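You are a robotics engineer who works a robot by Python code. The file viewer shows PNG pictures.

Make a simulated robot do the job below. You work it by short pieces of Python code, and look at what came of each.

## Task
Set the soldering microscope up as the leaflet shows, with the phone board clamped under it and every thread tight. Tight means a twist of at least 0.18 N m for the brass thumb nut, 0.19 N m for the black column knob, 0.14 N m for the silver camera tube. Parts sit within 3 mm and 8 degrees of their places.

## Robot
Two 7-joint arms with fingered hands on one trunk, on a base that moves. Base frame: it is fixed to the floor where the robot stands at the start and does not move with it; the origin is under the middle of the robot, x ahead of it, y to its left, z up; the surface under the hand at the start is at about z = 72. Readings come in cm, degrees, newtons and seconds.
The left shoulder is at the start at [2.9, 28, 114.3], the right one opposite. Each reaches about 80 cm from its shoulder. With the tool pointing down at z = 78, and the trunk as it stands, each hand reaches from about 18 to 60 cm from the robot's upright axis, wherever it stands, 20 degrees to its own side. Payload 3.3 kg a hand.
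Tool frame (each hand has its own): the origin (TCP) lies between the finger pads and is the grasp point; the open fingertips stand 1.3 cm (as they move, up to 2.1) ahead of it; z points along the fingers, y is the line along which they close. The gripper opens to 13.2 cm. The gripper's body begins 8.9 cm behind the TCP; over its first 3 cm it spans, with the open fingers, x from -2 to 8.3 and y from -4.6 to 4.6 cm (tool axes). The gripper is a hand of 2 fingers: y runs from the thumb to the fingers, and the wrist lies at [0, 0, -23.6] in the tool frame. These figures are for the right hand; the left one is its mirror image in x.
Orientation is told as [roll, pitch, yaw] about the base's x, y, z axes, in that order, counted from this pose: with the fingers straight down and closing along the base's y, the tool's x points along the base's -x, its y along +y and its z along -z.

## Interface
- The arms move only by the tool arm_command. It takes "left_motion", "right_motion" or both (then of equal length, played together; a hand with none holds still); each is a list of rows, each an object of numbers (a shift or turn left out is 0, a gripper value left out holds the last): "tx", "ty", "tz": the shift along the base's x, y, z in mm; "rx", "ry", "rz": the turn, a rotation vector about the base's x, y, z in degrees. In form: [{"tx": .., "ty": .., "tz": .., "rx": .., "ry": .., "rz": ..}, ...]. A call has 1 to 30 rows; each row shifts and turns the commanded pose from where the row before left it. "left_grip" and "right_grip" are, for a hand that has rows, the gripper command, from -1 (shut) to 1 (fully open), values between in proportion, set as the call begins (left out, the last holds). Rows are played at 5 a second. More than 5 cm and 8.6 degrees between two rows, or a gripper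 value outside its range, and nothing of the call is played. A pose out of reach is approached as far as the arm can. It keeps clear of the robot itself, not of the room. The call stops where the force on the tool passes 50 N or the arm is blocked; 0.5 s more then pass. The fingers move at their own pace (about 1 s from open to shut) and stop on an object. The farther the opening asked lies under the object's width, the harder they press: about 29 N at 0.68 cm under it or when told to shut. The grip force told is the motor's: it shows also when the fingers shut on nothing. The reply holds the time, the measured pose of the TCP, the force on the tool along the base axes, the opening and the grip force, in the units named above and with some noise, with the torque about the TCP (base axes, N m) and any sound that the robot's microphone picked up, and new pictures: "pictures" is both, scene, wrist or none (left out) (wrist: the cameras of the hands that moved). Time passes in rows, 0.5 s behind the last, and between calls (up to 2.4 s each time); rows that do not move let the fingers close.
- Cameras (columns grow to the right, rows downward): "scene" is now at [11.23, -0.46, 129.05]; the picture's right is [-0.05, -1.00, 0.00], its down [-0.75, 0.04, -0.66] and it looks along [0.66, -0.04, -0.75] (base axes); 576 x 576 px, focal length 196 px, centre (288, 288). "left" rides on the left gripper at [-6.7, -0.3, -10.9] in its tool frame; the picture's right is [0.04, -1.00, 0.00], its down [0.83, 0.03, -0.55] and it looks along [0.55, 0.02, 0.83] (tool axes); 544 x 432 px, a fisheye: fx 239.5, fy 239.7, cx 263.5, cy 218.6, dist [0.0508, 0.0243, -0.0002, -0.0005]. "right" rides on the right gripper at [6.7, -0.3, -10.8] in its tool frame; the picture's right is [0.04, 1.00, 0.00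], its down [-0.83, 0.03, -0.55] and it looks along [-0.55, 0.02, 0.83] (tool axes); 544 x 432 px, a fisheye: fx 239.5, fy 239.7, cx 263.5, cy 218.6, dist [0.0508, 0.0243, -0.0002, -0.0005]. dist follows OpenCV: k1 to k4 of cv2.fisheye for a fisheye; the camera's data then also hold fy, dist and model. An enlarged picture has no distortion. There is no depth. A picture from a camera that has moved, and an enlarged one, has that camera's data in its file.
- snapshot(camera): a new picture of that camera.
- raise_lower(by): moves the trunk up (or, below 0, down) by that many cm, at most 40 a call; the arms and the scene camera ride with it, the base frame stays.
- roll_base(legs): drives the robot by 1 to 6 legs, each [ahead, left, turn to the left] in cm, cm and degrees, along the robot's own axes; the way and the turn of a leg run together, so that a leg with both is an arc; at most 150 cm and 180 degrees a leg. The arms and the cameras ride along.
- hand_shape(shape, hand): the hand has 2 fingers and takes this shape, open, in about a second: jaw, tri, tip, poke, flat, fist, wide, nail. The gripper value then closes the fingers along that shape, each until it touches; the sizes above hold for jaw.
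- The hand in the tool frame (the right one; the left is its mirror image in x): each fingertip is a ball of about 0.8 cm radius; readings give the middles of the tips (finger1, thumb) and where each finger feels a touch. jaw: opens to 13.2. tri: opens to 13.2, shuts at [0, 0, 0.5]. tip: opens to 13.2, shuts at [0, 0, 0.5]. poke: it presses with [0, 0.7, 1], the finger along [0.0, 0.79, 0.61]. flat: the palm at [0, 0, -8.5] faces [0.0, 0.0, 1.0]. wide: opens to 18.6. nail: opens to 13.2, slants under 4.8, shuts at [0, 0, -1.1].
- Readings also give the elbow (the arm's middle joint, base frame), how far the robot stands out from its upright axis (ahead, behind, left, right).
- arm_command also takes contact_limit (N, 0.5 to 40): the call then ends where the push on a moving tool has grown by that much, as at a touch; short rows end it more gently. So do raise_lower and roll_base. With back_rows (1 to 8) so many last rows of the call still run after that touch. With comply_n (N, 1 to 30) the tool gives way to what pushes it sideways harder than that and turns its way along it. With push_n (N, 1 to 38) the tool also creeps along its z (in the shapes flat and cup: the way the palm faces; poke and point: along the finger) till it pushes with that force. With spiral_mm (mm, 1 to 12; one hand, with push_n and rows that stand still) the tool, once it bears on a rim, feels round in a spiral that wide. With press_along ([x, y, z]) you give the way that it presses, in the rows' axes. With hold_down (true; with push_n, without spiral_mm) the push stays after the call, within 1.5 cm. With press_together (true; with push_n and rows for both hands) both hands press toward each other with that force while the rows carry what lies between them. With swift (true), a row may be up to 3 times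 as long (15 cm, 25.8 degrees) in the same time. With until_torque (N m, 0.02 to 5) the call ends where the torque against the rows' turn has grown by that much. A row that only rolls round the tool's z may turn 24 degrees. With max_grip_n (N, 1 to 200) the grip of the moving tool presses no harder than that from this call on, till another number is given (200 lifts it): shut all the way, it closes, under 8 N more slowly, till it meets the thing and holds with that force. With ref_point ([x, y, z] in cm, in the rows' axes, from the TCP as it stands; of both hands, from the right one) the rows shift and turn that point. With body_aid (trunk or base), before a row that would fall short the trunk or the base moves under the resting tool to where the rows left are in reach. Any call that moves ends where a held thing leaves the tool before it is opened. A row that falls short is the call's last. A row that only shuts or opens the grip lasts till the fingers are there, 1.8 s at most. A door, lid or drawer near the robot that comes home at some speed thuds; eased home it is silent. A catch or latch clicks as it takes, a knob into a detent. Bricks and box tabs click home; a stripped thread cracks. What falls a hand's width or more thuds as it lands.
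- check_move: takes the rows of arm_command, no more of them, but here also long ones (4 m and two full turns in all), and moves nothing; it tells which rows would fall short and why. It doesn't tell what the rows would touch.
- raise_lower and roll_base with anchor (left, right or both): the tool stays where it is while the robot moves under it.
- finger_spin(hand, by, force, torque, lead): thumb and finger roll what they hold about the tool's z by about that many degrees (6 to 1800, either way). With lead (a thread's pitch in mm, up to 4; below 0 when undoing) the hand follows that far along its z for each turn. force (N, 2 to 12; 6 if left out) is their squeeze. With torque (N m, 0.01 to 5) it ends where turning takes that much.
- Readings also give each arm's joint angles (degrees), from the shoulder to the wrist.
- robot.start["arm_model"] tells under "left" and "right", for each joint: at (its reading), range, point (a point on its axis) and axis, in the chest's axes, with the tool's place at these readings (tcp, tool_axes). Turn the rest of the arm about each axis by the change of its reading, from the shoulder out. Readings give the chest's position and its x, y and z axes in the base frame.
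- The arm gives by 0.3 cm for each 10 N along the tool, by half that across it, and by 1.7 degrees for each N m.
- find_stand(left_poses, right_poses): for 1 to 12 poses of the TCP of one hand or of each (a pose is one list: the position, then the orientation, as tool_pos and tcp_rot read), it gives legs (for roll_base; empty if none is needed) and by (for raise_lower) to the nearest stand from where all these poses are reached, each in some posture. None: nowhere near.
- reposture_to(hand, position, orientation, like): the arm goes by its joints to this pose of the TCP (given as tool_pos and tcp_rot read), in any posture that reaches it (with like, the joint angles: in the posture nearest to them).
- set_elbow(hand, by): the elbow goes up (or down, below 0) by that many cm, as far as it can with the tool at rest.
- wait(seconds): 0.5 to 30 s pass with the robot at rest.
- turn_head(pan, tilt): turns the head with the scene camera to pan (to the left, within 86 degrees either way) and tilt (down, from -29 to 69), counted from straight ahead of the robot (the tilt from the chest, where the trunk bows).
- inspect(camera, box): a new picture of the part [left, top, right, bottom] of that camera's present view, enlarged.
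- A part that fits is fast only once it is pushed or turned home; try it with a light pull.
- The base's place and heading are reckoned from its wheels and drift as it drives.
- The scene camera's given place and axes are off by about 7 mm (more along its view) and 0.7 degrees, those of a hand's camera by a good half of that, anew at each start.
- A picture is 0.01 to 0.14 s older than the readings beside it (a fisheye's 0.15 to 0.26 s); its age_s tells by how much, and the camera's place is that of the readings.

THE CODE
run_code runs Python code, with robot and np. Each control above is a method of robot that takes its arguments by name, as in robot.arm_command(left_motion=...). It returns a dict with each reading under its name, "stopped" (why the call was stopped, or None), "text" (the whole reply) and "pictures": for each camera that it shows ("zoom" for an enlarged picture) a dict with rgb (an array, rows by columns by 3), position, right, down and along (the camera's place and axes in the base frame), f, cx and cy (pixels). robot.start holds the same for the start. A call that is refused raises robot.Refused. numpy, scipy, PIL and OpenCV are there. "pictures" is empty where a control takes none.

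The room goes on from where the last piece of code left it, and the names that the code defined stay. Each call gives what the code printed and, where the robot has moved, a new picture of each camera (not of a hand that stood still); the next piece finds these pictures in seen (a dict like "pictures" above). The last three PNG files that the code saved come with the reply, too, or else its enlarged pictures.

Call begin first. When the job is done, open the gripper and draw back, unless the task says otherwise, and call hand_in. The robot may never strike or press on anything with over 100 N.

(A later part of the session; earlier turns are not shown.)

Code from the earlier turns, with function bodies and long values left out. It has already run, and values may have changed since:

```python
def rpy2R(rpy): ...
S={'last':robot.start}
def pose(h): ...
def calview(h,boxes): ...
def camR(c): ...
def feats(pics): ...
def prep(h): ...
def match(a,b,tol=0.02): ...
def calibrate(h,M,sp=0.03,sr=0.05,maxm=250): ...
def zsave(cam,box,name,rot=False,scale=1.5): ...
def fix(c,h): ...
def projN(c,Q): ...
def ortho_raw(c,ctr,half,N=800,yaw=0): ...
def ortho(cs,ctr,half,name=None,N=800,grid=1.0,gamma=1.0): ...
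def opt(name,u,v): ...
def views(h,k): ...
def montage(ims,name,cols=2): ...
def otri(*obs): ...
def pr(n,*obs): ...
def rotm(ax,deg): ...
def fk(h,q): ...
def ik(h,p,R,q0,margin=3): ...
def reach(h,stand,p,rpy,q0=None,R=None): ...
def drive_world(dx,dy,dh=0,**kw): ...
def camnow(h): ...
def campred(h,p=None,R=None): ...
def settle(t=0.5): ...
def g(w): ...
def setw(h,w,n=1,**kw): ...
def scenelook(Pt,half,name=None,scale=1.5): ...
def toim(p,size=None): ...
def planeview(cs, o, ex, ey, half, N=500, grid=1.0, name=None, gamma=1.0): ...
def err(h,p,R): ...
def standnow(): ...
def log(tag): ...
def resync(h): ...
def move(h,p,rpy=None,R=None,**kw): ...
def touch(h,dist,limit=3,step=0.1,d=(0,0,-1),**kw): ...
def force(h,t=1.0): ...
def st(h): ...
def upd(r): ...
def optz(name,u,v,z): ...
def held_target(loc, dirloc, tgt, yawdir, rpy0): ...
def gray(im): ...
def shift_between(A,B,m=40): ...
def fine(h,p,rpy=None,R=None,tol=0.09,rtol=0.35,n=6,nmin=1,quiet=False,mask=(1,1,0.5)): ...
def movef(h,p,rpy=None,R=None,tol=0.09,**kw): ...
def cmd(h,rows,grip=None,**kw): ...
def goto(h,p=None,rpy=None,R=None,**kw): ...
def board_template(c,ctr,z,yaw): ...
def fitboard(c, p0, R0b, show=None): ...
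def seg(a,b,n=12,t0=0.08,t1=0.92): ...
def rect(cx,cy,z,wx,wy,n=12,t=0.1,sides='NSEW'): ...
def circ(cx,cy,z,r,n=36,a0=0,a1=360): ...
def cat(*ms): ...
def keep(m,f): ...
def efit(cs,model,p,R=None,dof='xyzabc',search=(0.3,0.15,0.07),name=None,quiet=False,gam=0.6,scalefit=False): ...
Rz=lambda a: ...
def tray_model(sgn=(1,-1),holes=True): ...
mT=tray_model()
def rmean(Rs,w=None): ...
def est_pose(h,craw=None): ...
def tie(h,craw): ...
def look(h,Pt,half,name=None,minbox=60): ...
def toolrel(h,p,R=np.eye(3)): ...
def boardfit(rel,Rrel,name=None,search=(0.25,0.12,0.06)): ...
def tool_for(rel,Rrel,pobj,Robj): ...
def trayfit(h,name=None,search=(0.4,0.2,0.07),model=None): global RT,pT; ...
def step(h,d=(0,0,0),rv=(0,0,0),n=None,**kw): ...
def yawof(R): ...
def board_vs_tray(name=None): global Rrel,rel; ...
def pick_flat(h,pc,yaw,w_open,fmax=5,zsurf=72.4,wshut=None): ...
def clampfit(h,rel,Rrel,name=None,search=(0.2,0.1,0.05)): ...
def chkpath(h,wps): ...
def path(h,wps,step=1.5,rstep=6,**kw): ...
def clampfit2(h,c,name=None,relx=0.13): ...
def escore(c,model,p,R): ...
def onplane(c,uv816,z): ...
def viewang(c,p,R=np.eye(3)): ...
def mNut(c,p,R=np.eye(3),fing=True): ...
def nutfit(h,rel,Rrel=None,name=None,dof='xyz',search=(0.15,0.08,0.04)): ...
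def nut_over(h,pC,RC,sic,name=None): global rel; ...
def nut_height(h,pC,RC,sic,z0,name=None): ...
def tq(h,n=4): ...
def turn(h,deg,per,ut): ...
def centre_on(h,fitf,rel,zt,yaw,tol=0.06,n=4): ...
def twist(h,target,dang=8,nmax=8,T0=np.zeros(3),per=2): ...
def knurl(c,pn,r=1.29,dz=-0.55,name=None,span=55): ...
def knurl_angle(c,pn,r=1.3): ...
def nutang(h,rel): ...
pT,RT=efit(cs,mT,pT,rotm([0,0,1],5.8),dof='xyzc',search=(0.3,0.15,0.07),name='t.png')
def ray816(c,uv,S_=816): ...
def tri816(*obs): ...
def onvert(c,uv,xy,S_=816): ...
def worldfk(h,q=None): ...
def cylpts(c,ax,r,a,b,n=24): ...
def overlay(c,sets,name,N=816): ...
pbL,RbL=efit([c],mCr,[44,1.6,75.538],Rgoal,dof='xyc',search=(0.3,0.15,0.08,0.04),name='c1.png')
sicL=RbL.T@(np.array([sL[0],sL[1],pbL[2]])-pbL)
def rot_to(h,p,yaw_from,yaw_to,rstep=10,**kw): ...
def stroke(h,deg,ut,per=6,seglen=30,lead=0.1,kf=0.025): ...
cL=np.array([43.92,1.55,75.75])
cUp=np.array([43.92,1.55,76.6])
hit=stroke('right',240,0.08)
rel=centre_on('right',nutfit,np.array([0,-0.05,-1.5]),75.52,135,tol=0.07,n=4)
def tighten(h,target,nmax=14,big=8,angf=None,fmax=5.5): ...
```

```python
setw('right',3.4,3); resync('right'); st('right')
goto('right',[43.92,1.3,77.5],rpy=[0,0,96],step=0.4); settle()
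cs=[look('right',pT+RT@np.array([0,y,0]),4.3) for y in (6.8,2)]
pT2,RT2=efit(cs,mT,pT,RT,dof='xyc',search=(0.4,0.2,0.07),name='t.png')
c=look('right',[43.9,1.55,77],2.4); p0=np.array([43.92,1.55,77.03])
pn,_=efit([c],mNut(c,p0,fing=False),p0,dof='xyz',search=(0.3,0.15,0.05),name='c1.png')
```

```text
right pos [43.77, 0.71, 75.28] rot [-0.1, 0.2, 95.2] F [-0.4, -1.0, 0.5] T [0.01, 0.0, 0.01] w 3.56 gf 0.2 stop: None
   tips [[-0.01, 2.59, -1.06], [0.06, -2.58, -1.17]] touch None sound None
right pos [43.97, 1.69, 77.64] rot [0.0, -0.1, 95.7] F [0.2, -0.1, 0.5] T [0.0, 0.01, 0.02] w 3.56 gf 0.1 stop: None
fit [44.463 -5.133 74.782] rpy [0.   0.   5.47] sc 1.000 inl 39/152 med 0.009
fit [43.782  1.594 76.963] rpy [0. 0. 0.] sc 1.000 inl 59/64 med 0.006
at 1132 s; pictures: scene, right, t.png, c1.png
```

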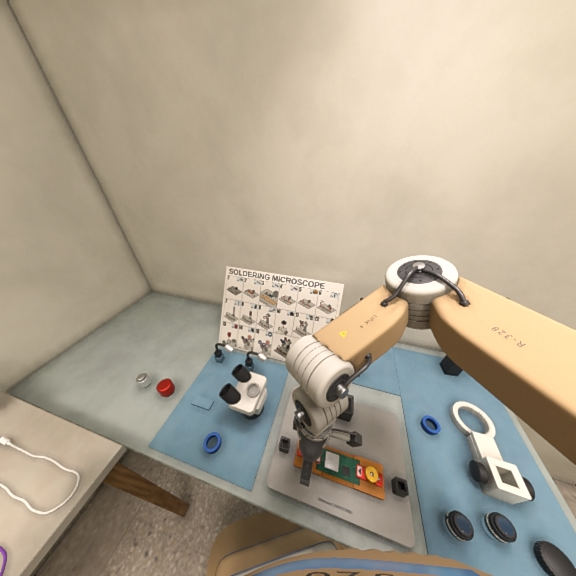

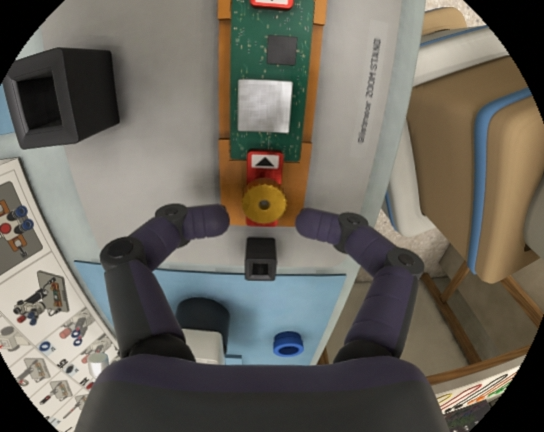

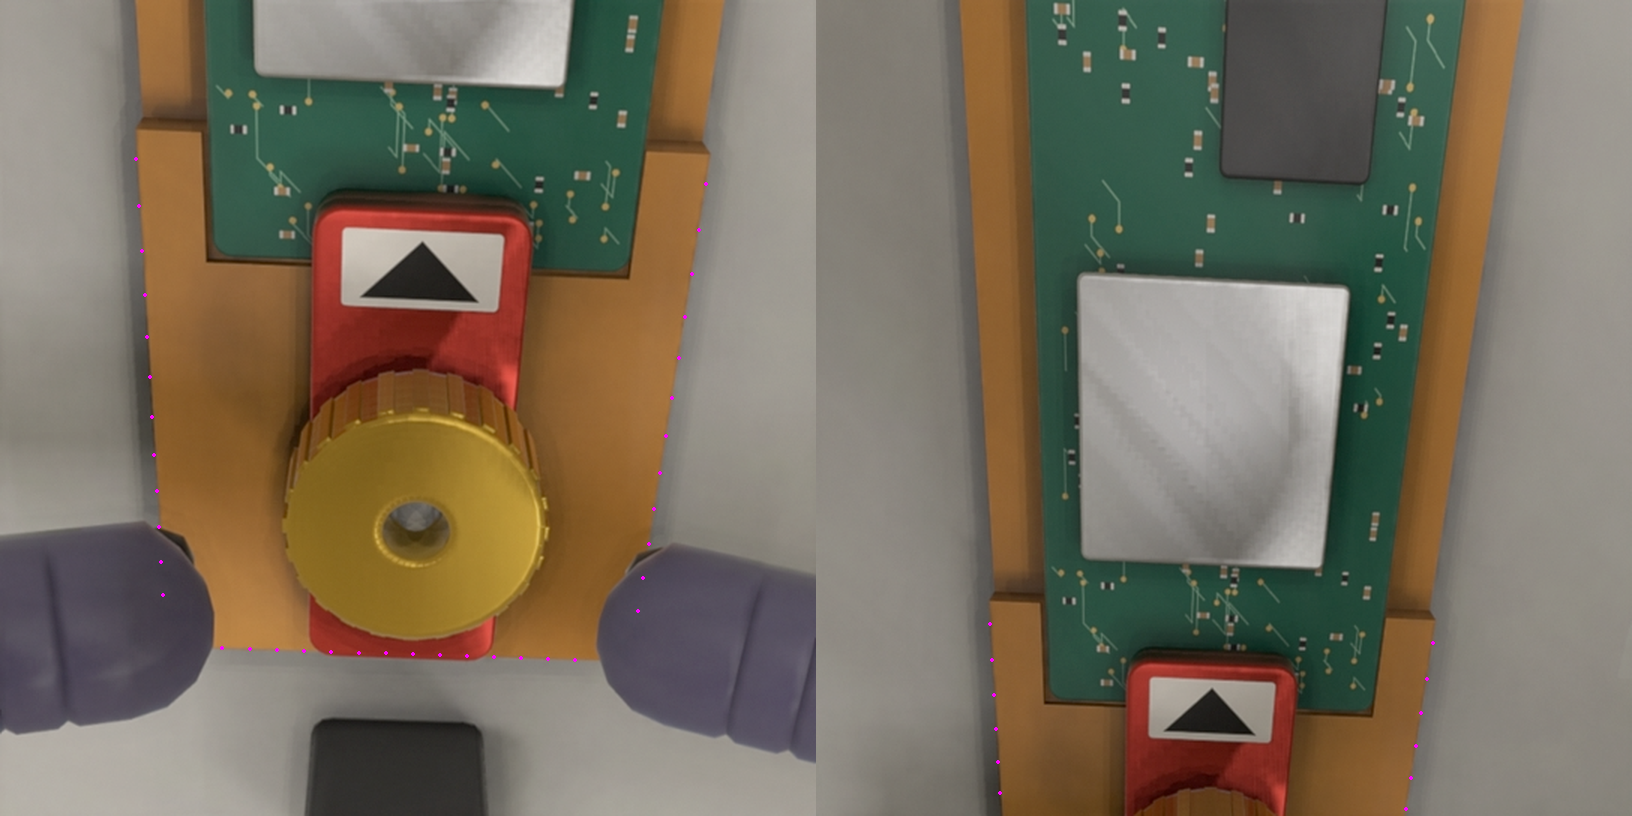

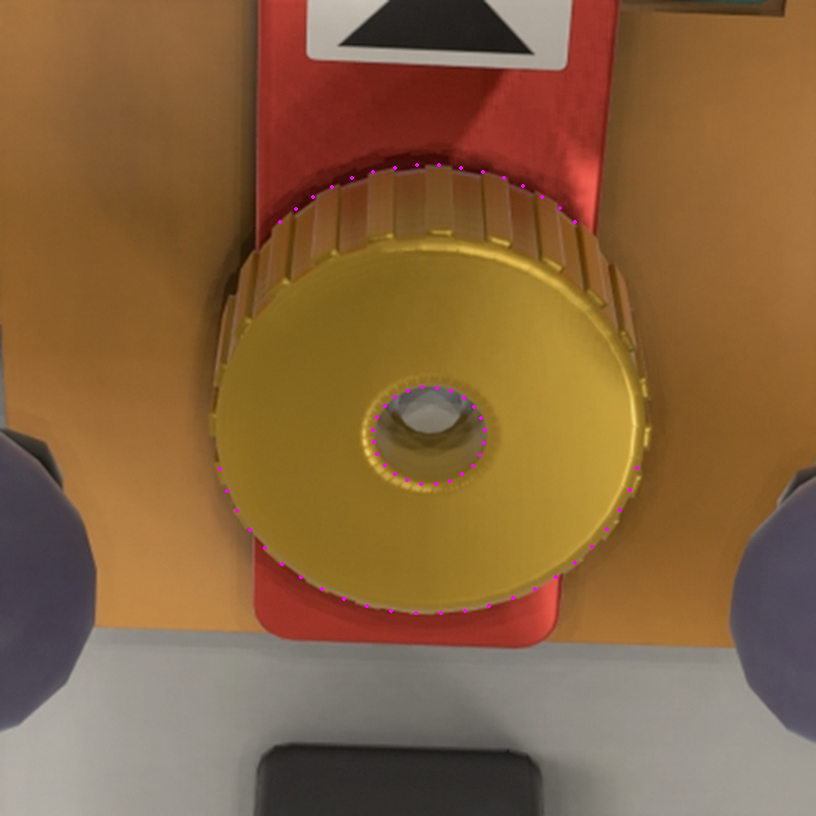

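```python
def objrel(h,modf,pw,half=2.4,name=None,search=(0.3,0.15,0.05)):
    settle(); c=look(h,pw,half); p,R=c['tool']
    pn,_=efit([c],modf(c,pw),pw,dof='xyz',search=search,name=name,quiet=True)
    rel=R.T@(pn-p); print('   obj',pn,'rel',rel,'score %.3f'%escore(c,modf(c,pn),pn,np.eye(3))); return pn,rel,R
def centre2(h,modf,pw,relgoal,tol=0.07,n=5,half=2.4,name=None):
    for i in range(n):
        pn,rel,R=objrel(h,modf,pw,half,name); d=R@(rel-np.array(relgoal))
        if np.hypot(d[0],d[1])<tol and abs(d[2])<0.15: break
        d=d*0.8; cmd(h,[dict(tx=float(d[0]*10),ty=float(d[1]*10),tz=float(d[2]*10)),dict(tx=0),dict(tx=0)],contact_limit=4)
    return pn,rel
mfN=lambda c,p: mNut(c,p,fing=False)
goto('right',[43.85,1.58,75.55],rpy=[0,0,125],step=0.3,rstep=5,contact_limit=4,grip=g(3.3))
pn,rel=centre2('right',mfN,np.array([43.88,1.58,77.0]),[0,-0.04,-1.5],name='c0.png')
cmd('right',[dict(tx=0)]*5,grip=-1,max_grip_n=30); print(tq('right',3)); st('right')
pn,rel,R=objrel('right',mNut,pn,name='c1.png')
```

```text
right pos [43.88, 1.71, 75.6] rot [-0.1, -0.3, 124.8] F [0.5, -0.7, 0.3] T [0.05, 0.0, 0.01] w 3.18 gf 0.1 stop: None
   obj [43.675  1.698 76.584] rel [-0.153  0.24  -0.987] score 0.054
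   obj [43.709  1.737 76.607] rel [ 0.035 -0.06  -1.41 ] score 0.053
(array([-0.03 , -0.007,  0.007]), array([ 1.133, -0.067,  0.533]))
right pos [43.58, 1.79, 75.22] rot [-0.1, -0.2, 124.8] F [1.5, -0.5, 0.3] T [-0.02, -0.01, 0.01] w 1.81 gf 28.6 stop: None
   tips [[-0.04, 1.59, -1.17], [0.01, -1.84, -1.16]] touch [[-0.06, 1.12, -1.14], [-0.09, -1.44, -1.16]] sound None
   obj [43.698  1.736 76.622] rel [ 0.028 -0.039 -1.453] score 0.053
at 1139 s; pictures: scene, right, c0.png, c1.png
```

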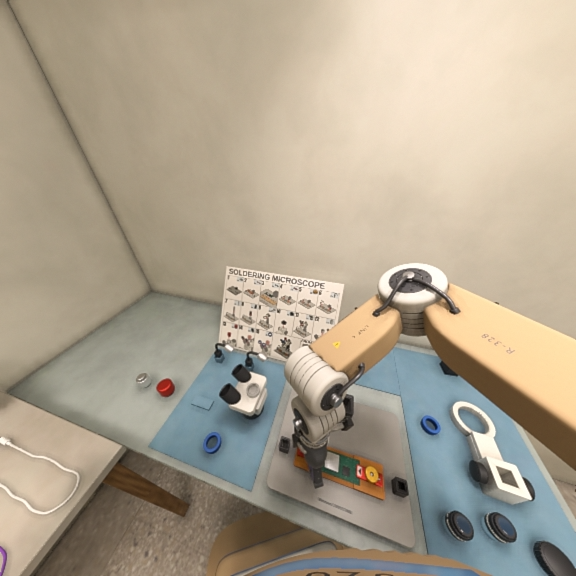

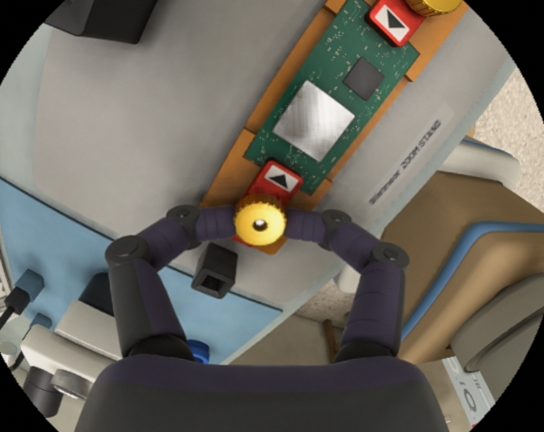

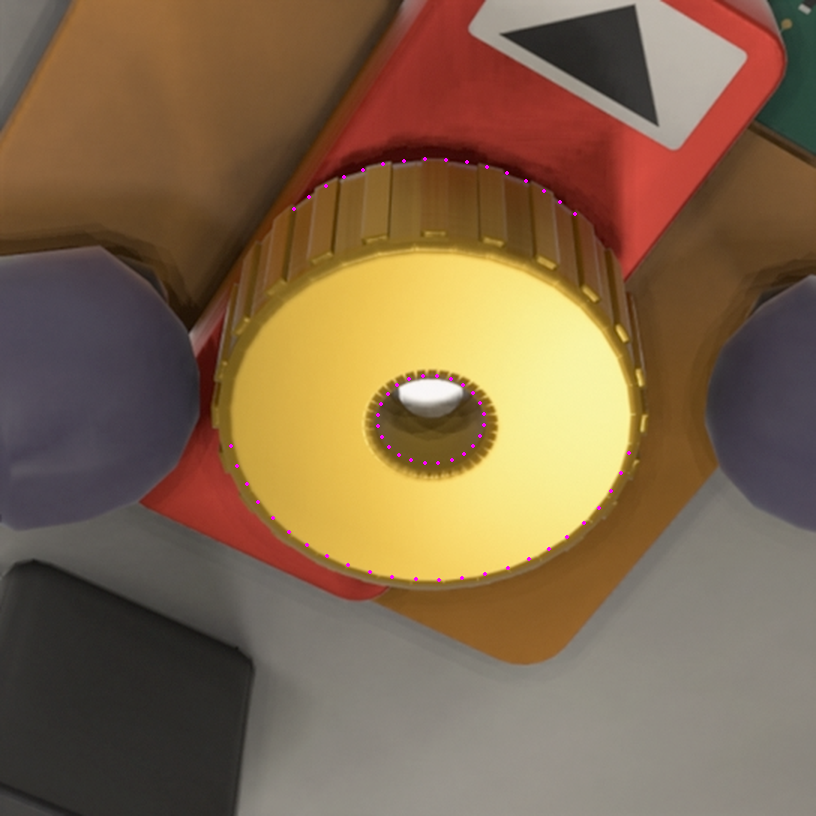

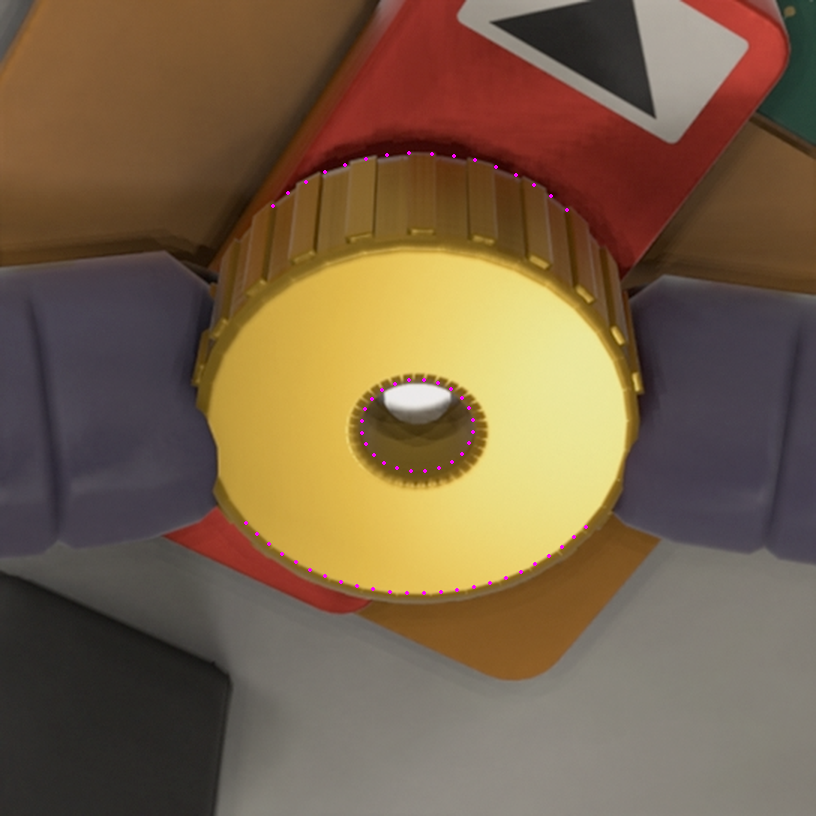

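```python
def objrel(h,modf,pw,half=2.4,name=None,search=(0.3,0.15,0.05),dof='xy'):
    settle(); c=look(h,pw,half); p,R=c['tool']
    pn,_=efit([c],modf(c,pw),pw,dof=dof,search=search,name=name,quiet=True)
    rel=R.T@(pn-p); print('   obj',pn,'rel',rel,'score %.3f'%escore(c,modf(c,pn),pn,np.eye(3))); return pn,rel,R
setw('right',3.3,3); resync('right')
goto('right',[43.85,1.58,75.55],rpy=[0,0,100],step=0.3,rstep=5,contact_limit=4)
pn,rel=centre2('right',mfN,np.array([43.88,1.58,77.0]),[0.03,-0.04,-1.5],name='c0.png')
cmd('right',[dict(tx=0)]*5,grip=-1,max_grip_n=30); print(tq('right',3)); st('right')
pn,rel,R=objrel('right',mNut,pn,name='c1.png')
```

```text
right pos [43.77, 1.61, 75.57] rot [0.2, 0.2, 100.0] F [-0.3, -0.1, -0.8] T [0.02, 0.0, 0.01] w 3.48 gf 0.1 stop: None
   obj [43.743  1.719 77.   ] rel [-0.131  0.124 -1.435] score 0.057
   obj [43.712  1.718 77.   ] rel [ 0.003  0.073 -1.498] score 0.059
   obj [43.707  1.663 77.   ] rel [ 0.025 -0.049 -1.573] score 0.055
(array([-0.01 , -0.013, -0.04 ]), array([-0.3  ,  0.067, -0.1  ]))
right pos [43.61, 1.62, 75.31] rot [0.2, 0.0, 100.3] F [-1.0, 0.0, -0.3] T [-0.02, 0.0, -0.03] w 1.85 gf 29.4 stop: None
   tips [[0.01, 1.64, -1.27], [-0.01, -1.91, -1.2]] touch [[0.01, 1.11, -1.24], [-0.01, -1.42, -1.25]] sound None
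   obj [43.701  1.675 77.   ] rel [ 0.013 -0.044 -1.598] score 0.057
at 1150 s; pictures: scene, right, c0.png, c1.png
```

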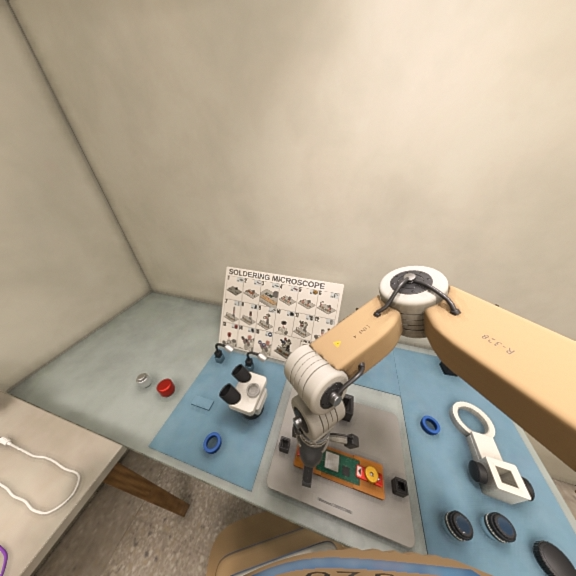

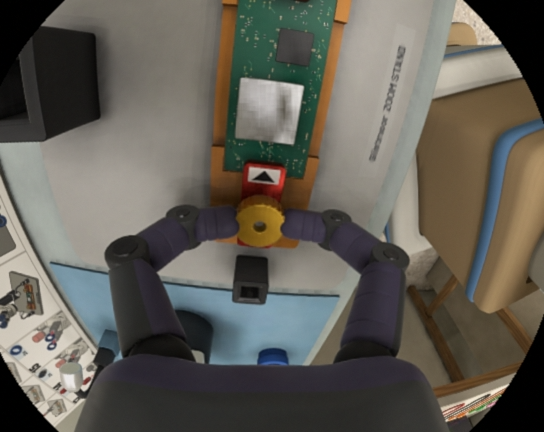

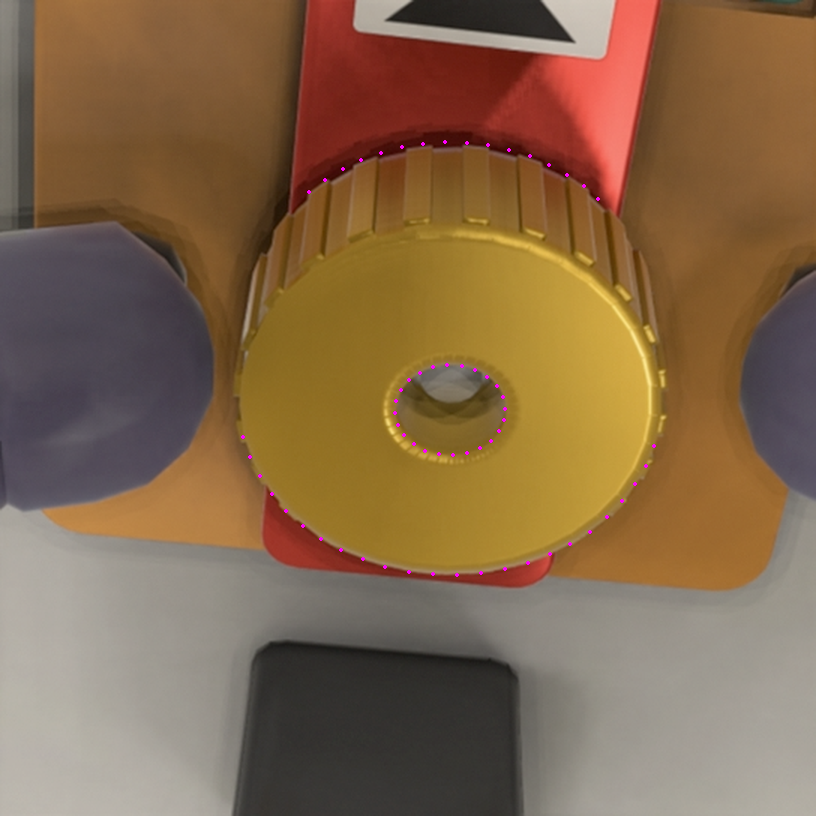

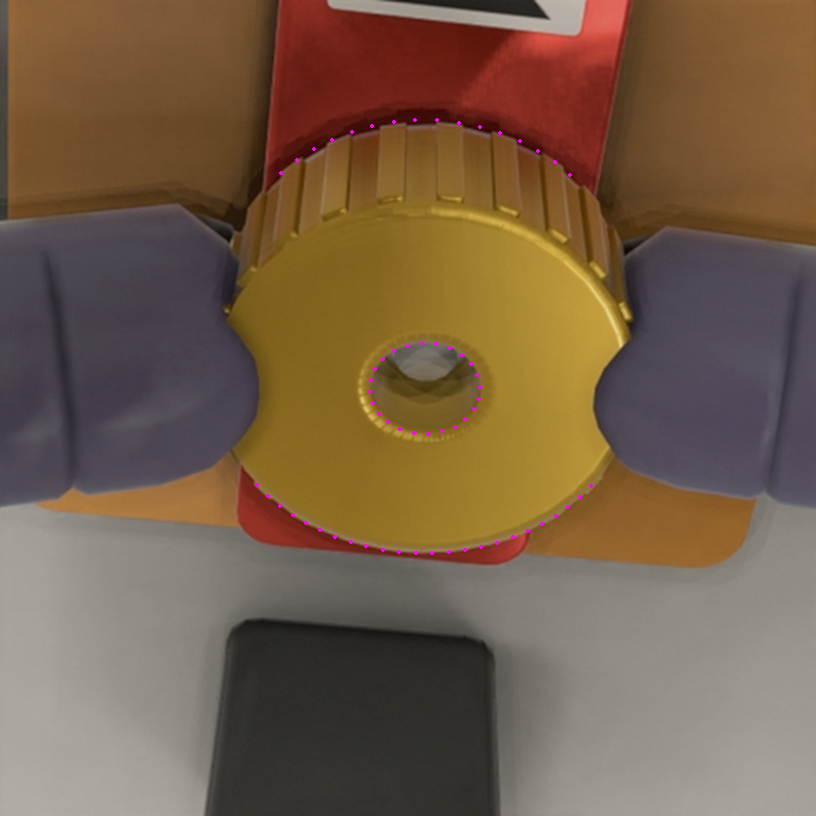

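```python
tighten('right',0.245,angf=lambda: nutang('right',np.array([0,-0.04,-1.58])),big=6,fmax=5); st('right'); look('right',[43.8,1.6,76.5],3,'c1.png');
```

```text
yaw 96.2 Tz 0.093 [0.3 4.2 0.1] [43.62  1.59 75.36] (np.float64(1.4), array([-0.026, -0.055, -1.58 ])) 28.8
yaw 92.2 Tz 0.220 [0.9 1.1 0.2] [43.63  1.62 75.38] (np.float64(0.5), array([ 0.028, -0.026, -1.58 ])) 28.7
yaw 88.5 Tz 0.197 [1.9 0.3 0.2] [43.63  1.63 75.34] (np.float64(-2.8), array([ 0.001, -0.028, -1.58 ])) 28.7
yaw 84.7 Tz 0.210 [-1.9 -0.6  0. ] [43.64  1.7  75.42] (np.float64(1.2), array([ 0.024, -0.001, -1.58 ])) 28.6
yaw 80.4 Tz 0.233 [0.5 0.7 0.3] [43.62  1.69 75.41] (np.float64(-2.5), array([ 0.002, -0.011, -1.58 ])) 29.1
yaw 76.4 Tz 0.220 [1.8 0.7 0.1] [43.62  1.69 75.41] (np.float64(1.4), array([-0.005, -0.017, -1.58 ])) 29.1
yaw 72.2 Tz 0.227 [2.  0.9 0. ] [43.62  1.69 75.42] (np.float64(-2.4), array([-0.008, -0.015, -1.58 ])) 29.5
yaw 68.5 Tz 0.263 [2.1 1.1 0.1] [43.62  1.69 75.41] (np.float64(2.0), array([-0.019, -0.019, -1.58 ])) 29.3
right pos [43.62, 1.69, 75.41] rot [-0.1, 0.1, 68.5] F [1.7, 1.4, 0.3] T [0.0, 0.11, 0.25] w 1.67 gf 29.3 stop: None
   tips [[-0.02, 1.55, -1.13], [-0.01, -1.91, -1.2]] touch [[0.01, 1.13, -1.14], [0.01, -1.41, -1.23]] sound None
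at 1167 s; pictures: scene, right, c1.png
```

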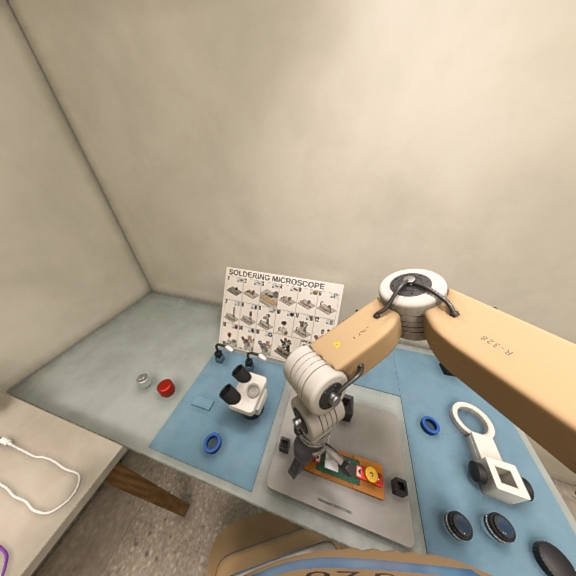

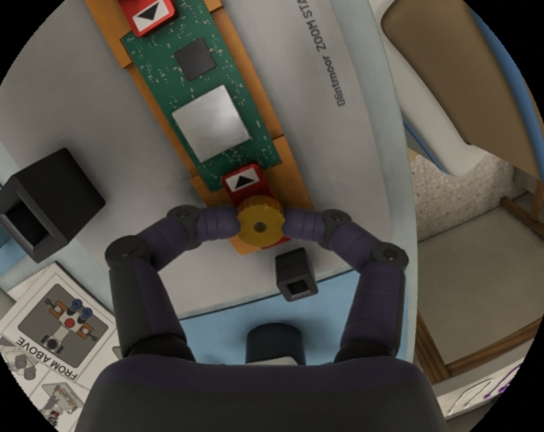

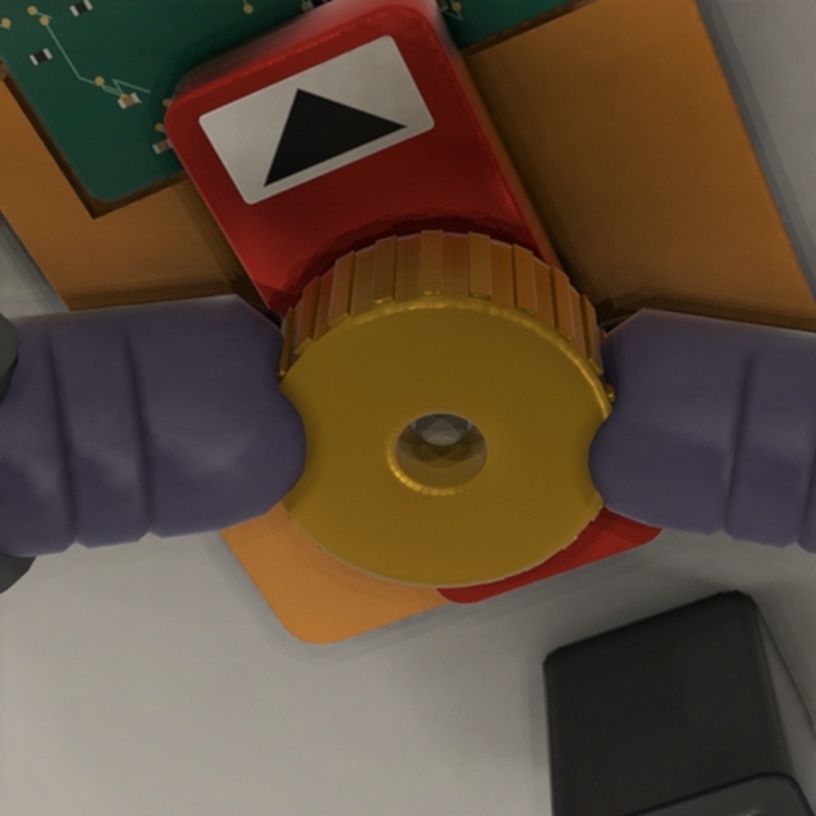

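```python
cmd('right',[dict(rz=-2)]*2); print(tq('right',8))
setw('right',3.4,3); resync('right'); print(tq('right',4))
step('right',(0,0,3.5),n=5)
move('right',[44.5,-1,82],[0,0,96],step=1.5); settle()
cs=[look('right',pT+RT@np.array([0,y,0]),4.3) for y in (6.8,-6.8)]
pT2,RT2=efit(cs,mT,pT,RT,dof='xyzc',search=(0.4,0.2,0.07),name='t.png')
z=scenelook([44.5,-5,75],13,'s1.png',816/576)
```

```text
(array([0.006, 0.057, 0.265]), array([ 2.   ,  0.762, -0.025]))
(array([-0.007, -0.015,  0.003]), array([ 0.125,  0.15 , -0.   ]))
fit [44.448 -5.028 74.842] rpy [0.   0.   5.49] sc 1.000 inl 54/152 med 0.001
at 1179 s; pictures: scene, right, t.png, s1.png
```

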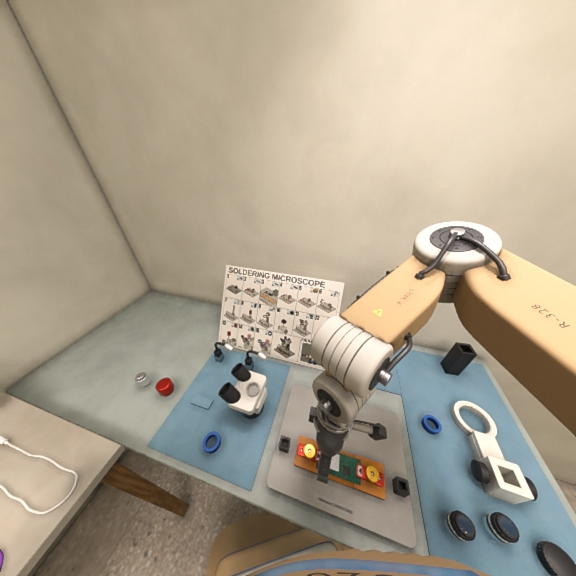

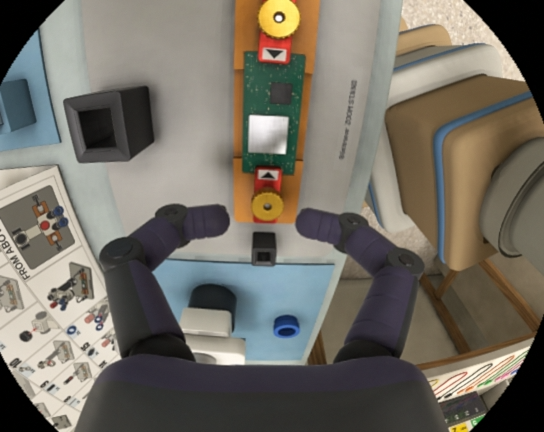

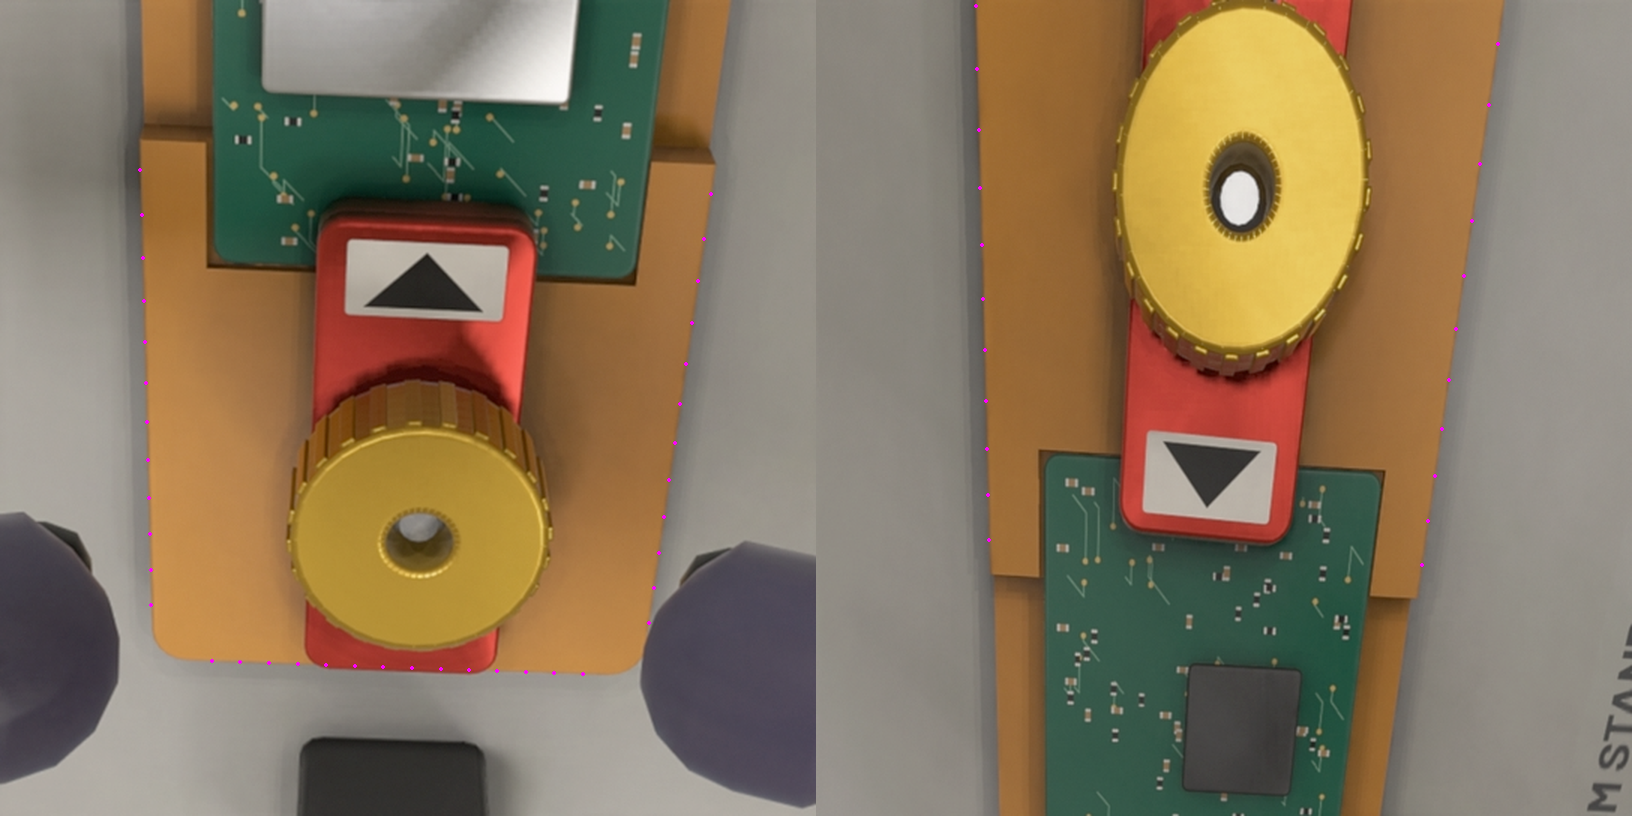

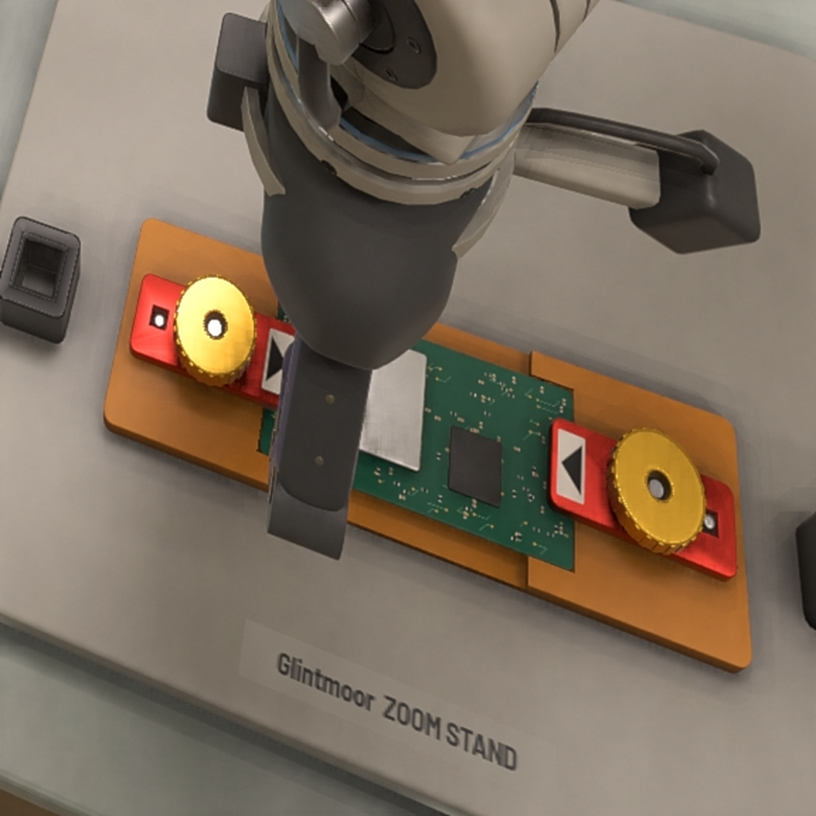

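```python
pT,RT=pT2,RT2
def reach2(h,stand,p,rpy):
    seeds=[[110,10,-110,80,-70,20,j] for j in (-120,0,120)]+[[90,60,-130,90,-50,0,j] for j in (-120,0,120)]
    x,y,hd,zc=stand; C=rotm([0,0,1],hd); cp=np.array([x,y,zc])+C@np.array([0.9,0,0]); Rw=rpy2R(rpy) if np.ndim(rpy)==1 else rpy
    best=min((ik(h,C.T@(np.array(p)-cp),C.T@Rw,s) for s in seeds),key=lambda t:round(t[1],1))
    return np.round(best[0]).astype(int).tolist(),round(float(best[1]),2)
for Cs in [(17.85,-10.5,-22.9,122),(15,-8,-20,122),(15,-5,-25,122)]:
    print(Cs)
    for nm,p,yaws in [('lamp1',(58.2,38.5,76.5),(96,-84)),('lamp1up',(58.2,38.5,86),(96,-84)),('lamp2',(59.4,27,76.5),(96,)),('lamp2up',(59.4,27,86),(96,)),('mid',(56,10,86),(96,)),('sockL',(43.4,7.4,78),(96,)),('sockLup',(43.4,7.4,83),(96,)),('sockR',(45.8,-17.8,78),(96,-84)),('sockRup',(45.8,-17.8,84),(96,-84))]:
        for y in yaws: print('  ',nm,y,reach2('left',Cs,p,[0,0,y]))
```

```text
(17.85, -10.5, -22.9, 122)
   lamp1 96 ([87, 92, -129, 90, -49, 0, -64], 0.01)
   lamp1 -84 ([91, 92, -132, 90, -49, 0, 116], 0.0)
   lamp1up 96 ([98, 102, -109, 98, -79, -3, -66], 0.0)
   lamp1up -84 ([97, 102, -109, 98, -79, -3, 114], 0.0)
   lamp2 96 ([81, 81, -120, 103, -52, -10, -42], 0.0)
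   lamp2up 96 ([100, 90, -115, 114, -77, -6, -37], 0.02)
   mid 96 ([92, 59, -109, 130, -76, -10, 9], 0.0)
   sockL 96 ([73, 38, -120, 139, -72, -39, 37], 0.0)
   sockLup 96 ([100, 26, -144, 141, -47, -24, 38], 2.44)
   sockR 96 ([73, -3, -102, 89, -78, -17, 31], 0.0)
   sockR -84 ([87, -9, -123, 93, -58, -4, -139], 0.0)
   sockRup 96 ([83, -3, -100, 98, -81, -8, 40], 0.01)
   sockRup -84 ([96, -7, -116, 102, -62, 1, -133], 0.02)
(15, -8, -20, 122)
   lamp1 96 ([83, 81, -123, 85, -50, 2, -59], 0.0)
   lamp1 -84 ([87, 80, -128, 85, -49, 2, 122], 0.03)
   lamp1up 96 ([103, 90, -117, 94, -76, -1, -60], 0.01)
   lamp1up -84 ([107, 90, -121, 94, -76, -1, 120], 0.0)
   lamp2 96 ([80, 69, -116, 96, -55, -7, -39], 0.0)
   lamp2up 96 ([97, 76, -113, 107, -74, -3, -34], 0.02)
   mid 96 ([91, 49, -106, 117, -76, -6, 4], 0.02)
   sockL 96 ([75, 35, -114, 130, -72, -30, 29], 0.0)
   sockLup 96 ([84, 35, -112, 140, -77, -22, 39], 0.02)
   sockR 96 ([73, -10, -101, 72, -77, -13, 18], 0.0)
   sockR -84 ([88, -15, -125, 79, -56, 4, -148], 0.02)
   sockRup 96 ([82, -9, -99, 81, -81, -6, 26], 0.01)
   sockRup -84 ([97, -13, -119, 87, -60, 8, -144], 0.01)
(15, -5, -25, 122)
   lamp1 96 ([84, 88, -125, 94, -50, -3, -54], 0.0)
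   lamp1 -84 ([88, 88, -129, 94, -49, -3, 126], 0.0)
   lamp1up 96 ([103, 98, -115, 103, -79, -4, -54], 0.0)
   lamp1up -84 ([108, 98, -119, 102, -80, -5, 125], 0.0)
   lamp2 96 ([79, 74, -117, 103, -54, -10, -33], 0.0)
   lamp2up 96 ([98, 81, -113, 114, -75, -5, -27], 0.01)
   mid 96 ([90, 50, -106, 122, -77, -8, 11], 0.0)
   sockL 96 ([74, 32, -115, 132, -73, -31, 38], 0.03)
   sockLup 96 ([94, 26, -127, 141, -63, -24, 49], 0.03)
   sockR 96 ([73, -10, -100, 69, -77, -13, 20], 0.0)
   sockR -84 ([87, -15, -125, 76, -56, 5, -145], 0.02)
   sockRup 96 ([82, -9, -99, 78, -81, -5, 28], 0.01)
   sockRup -84 ([96, -13, -119, 84, -61, 9, -141], 0.0)
at 1179 s; pictures: none, as the robot has not moved
```

```python
r=upd(robot.raise_lower(by=6.8)); resync('left'); resync('right'); print(r['chest position'],r['right_tool_pos'],r['left_tool_pos'])
move('right',[57,-6,95],[0,0,96],step=3)
b=S['last']['robot x, y, heading']
drive_world(13.0-b[0],-8.0-b[1])
drive_world(0,0,-19-S['last']['robot x, y, heading'][2])
b=S['last']['robot x, y, heading']
drive_world(14.8-b[0],-8.0-b[1])
resync('left');resync('right'); st('right'); st('left')
r=upd(robot.turn_head(pan=45,tilt=48))
```

```text
[17.8, -4.36, 122.5] [44.57, -0.93, 88.84] [13.5, 41.81, 97.09]
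base [12.65, -7.86, 34.4] None [13.42, -7.26, 122.67]
base [13.1, -8.06, -19.4] None [13.58, -7.9, 122.51]
base [14.53, -7.4, -19.0] None [15.23, -7.75, 122.68]
right pos [37.19, -40.54, 94.9] rot [0.3, 0.2, 42.3] F [0.5, 0.0, -0.1] T [-0.04, 0.03, -0.01] w 3.49 gf 0.0 stop: None
   tips [[0.04, 2.53, -1.12], [-0.01, -2.66, -1.06]] touch None sound None
left pos [49.85, 23.11, 97.18] rot [-0.2, 0.1, 88.1] F [-0.1, 0.5, 0.3] T [-0.02, 0.01, 0.0] w 3.49 gf 0.1 stop: None
   tips [[0.0, 2.46, -1.07], [0.02, -2.65, -1.1]] touch None sound None
at 1189 s; pictures: scene, right, left
```

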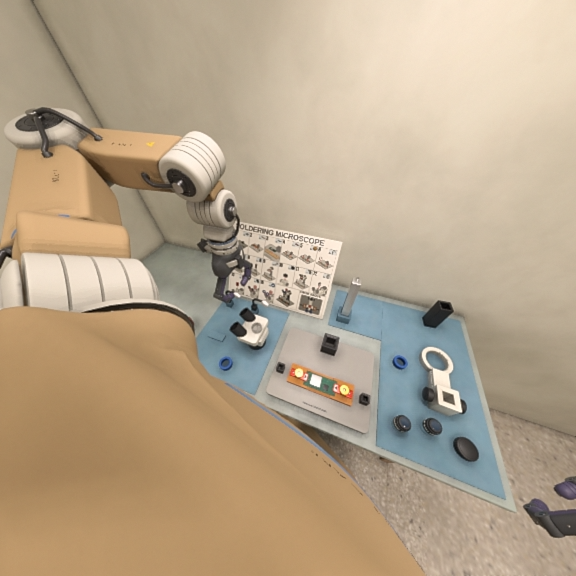

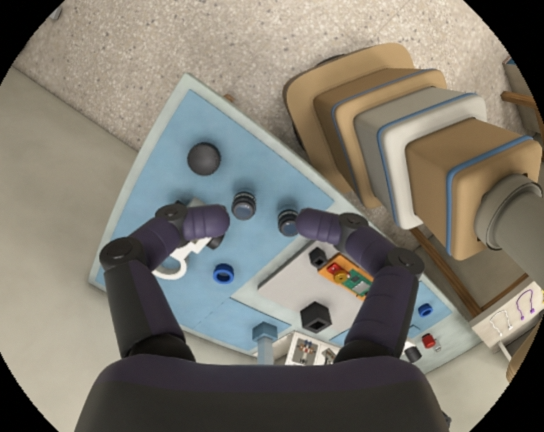

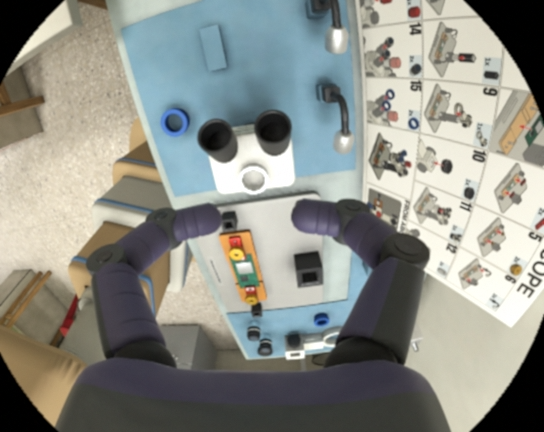

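```python
r=upd(robot.hand_shape(shape='jaw',hand='left')); resync('left')
setw('left',4.0,2,max_grip_n=15)
move('left',[52,28,91],[0,0,96],step=2); settle()
la=look('left',[59.6,24.5,78],6,'l1.png'); lh=look('left',[49,22,84],7)
move('left',[59,28,88],[0,0,96],step=1.5,contact_limit=4); settle()
lb=look('left',[59.6,24.5,78],6,'l2.png'); st('left'); print(S['last']['left_joint angles'])
```

```text
left pos [59.15, 27.79, 87.86] rot [0.0, 0.0, 95.9] F [-0.7, -0.1, -0.5] T [0.02, -0.02, 0.0] w 3.83 gf 0.1 stop: None
   tips [[-0.03, 2.7, 0.51], [0.04, -2.88, 0.55]] touch None sound None
[111.9, 73.9, -127.3, 107.5, -72.0, 0.3, -33.1]
at 1199 s; pictures: scene, left, l1.png, l2.png
```

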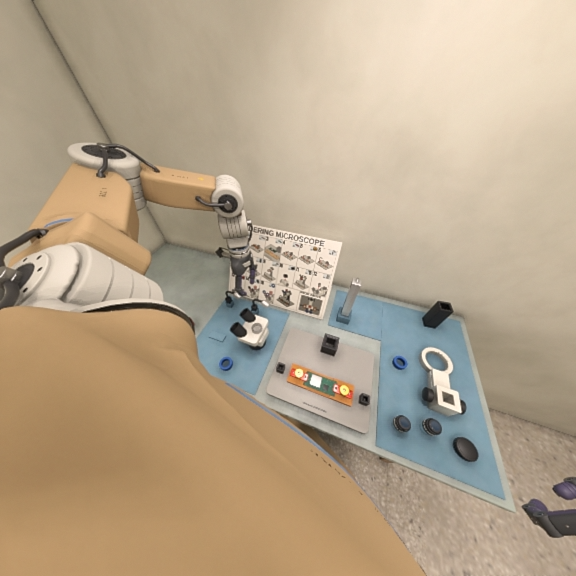

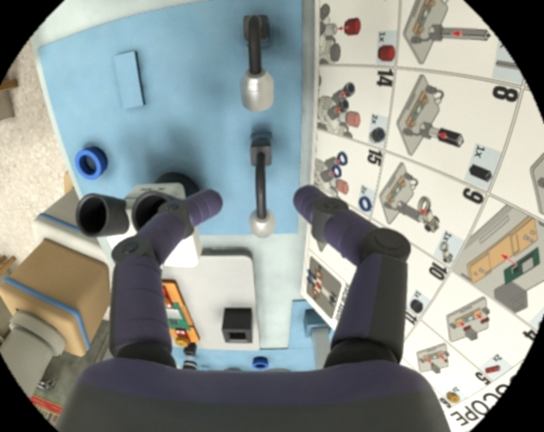

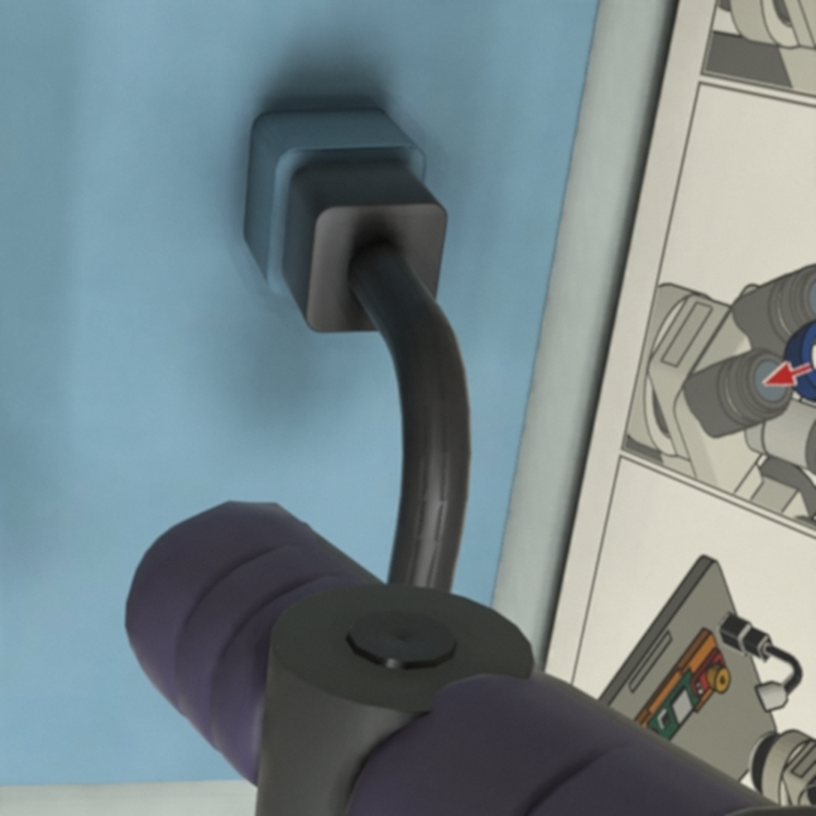

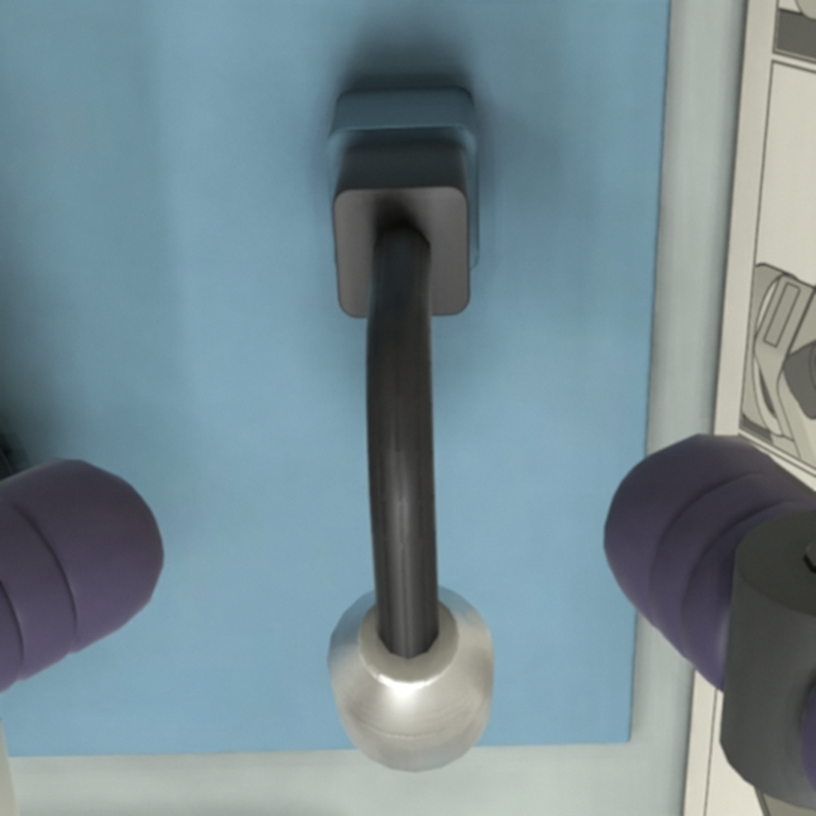

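```python
pc,e=tri816((la,(378,268)),(lb,(402,252))); print(pc,e)
def mBlk(w=2.0): return keep(rect(0,0,0,w,w,n=12,t=0.15),lambda X:~((X[:,1]<-0.9)&(abs(X[:,0])<0.55)))
pL2,RL2=efit([la,lb],mBlk(),pc,rotm([0,0,1],5.7),dof='xyzcs',search=(0.15,0.08,0.04),name='l1.png')
print('stand top',tri816((la,(280,152)),(lb,(331,128))),'stand bottom',tri816((la,(255,115)),(lb,(339,92))))
print('head axis at y: ',onvert(lb,(409,650),(59.8,22.5)))
overlay(lh,[cylpts(np.array([51.2,24.7,85.2]),np.array([0,0.6,0.8]),1.7,0,0)],'l2.png');
```

```text
[59.256 27.081 77.278] [0.006, 0.006]
fit [59.229 27.041 77.259] rpy [0.   0.   5.74] sc 0.983 inl 69/80 med 0.004
stand top (array([58.031, 28.091, 74.646]), [0.038, 0.038]) stand bottom (array([58.039, 28.077, 72.147]), [0.021, 0.021])
head axis at y:  [59.68  22.494 81.015]
at 1199 s; pictures: l1.png, l2.png
```

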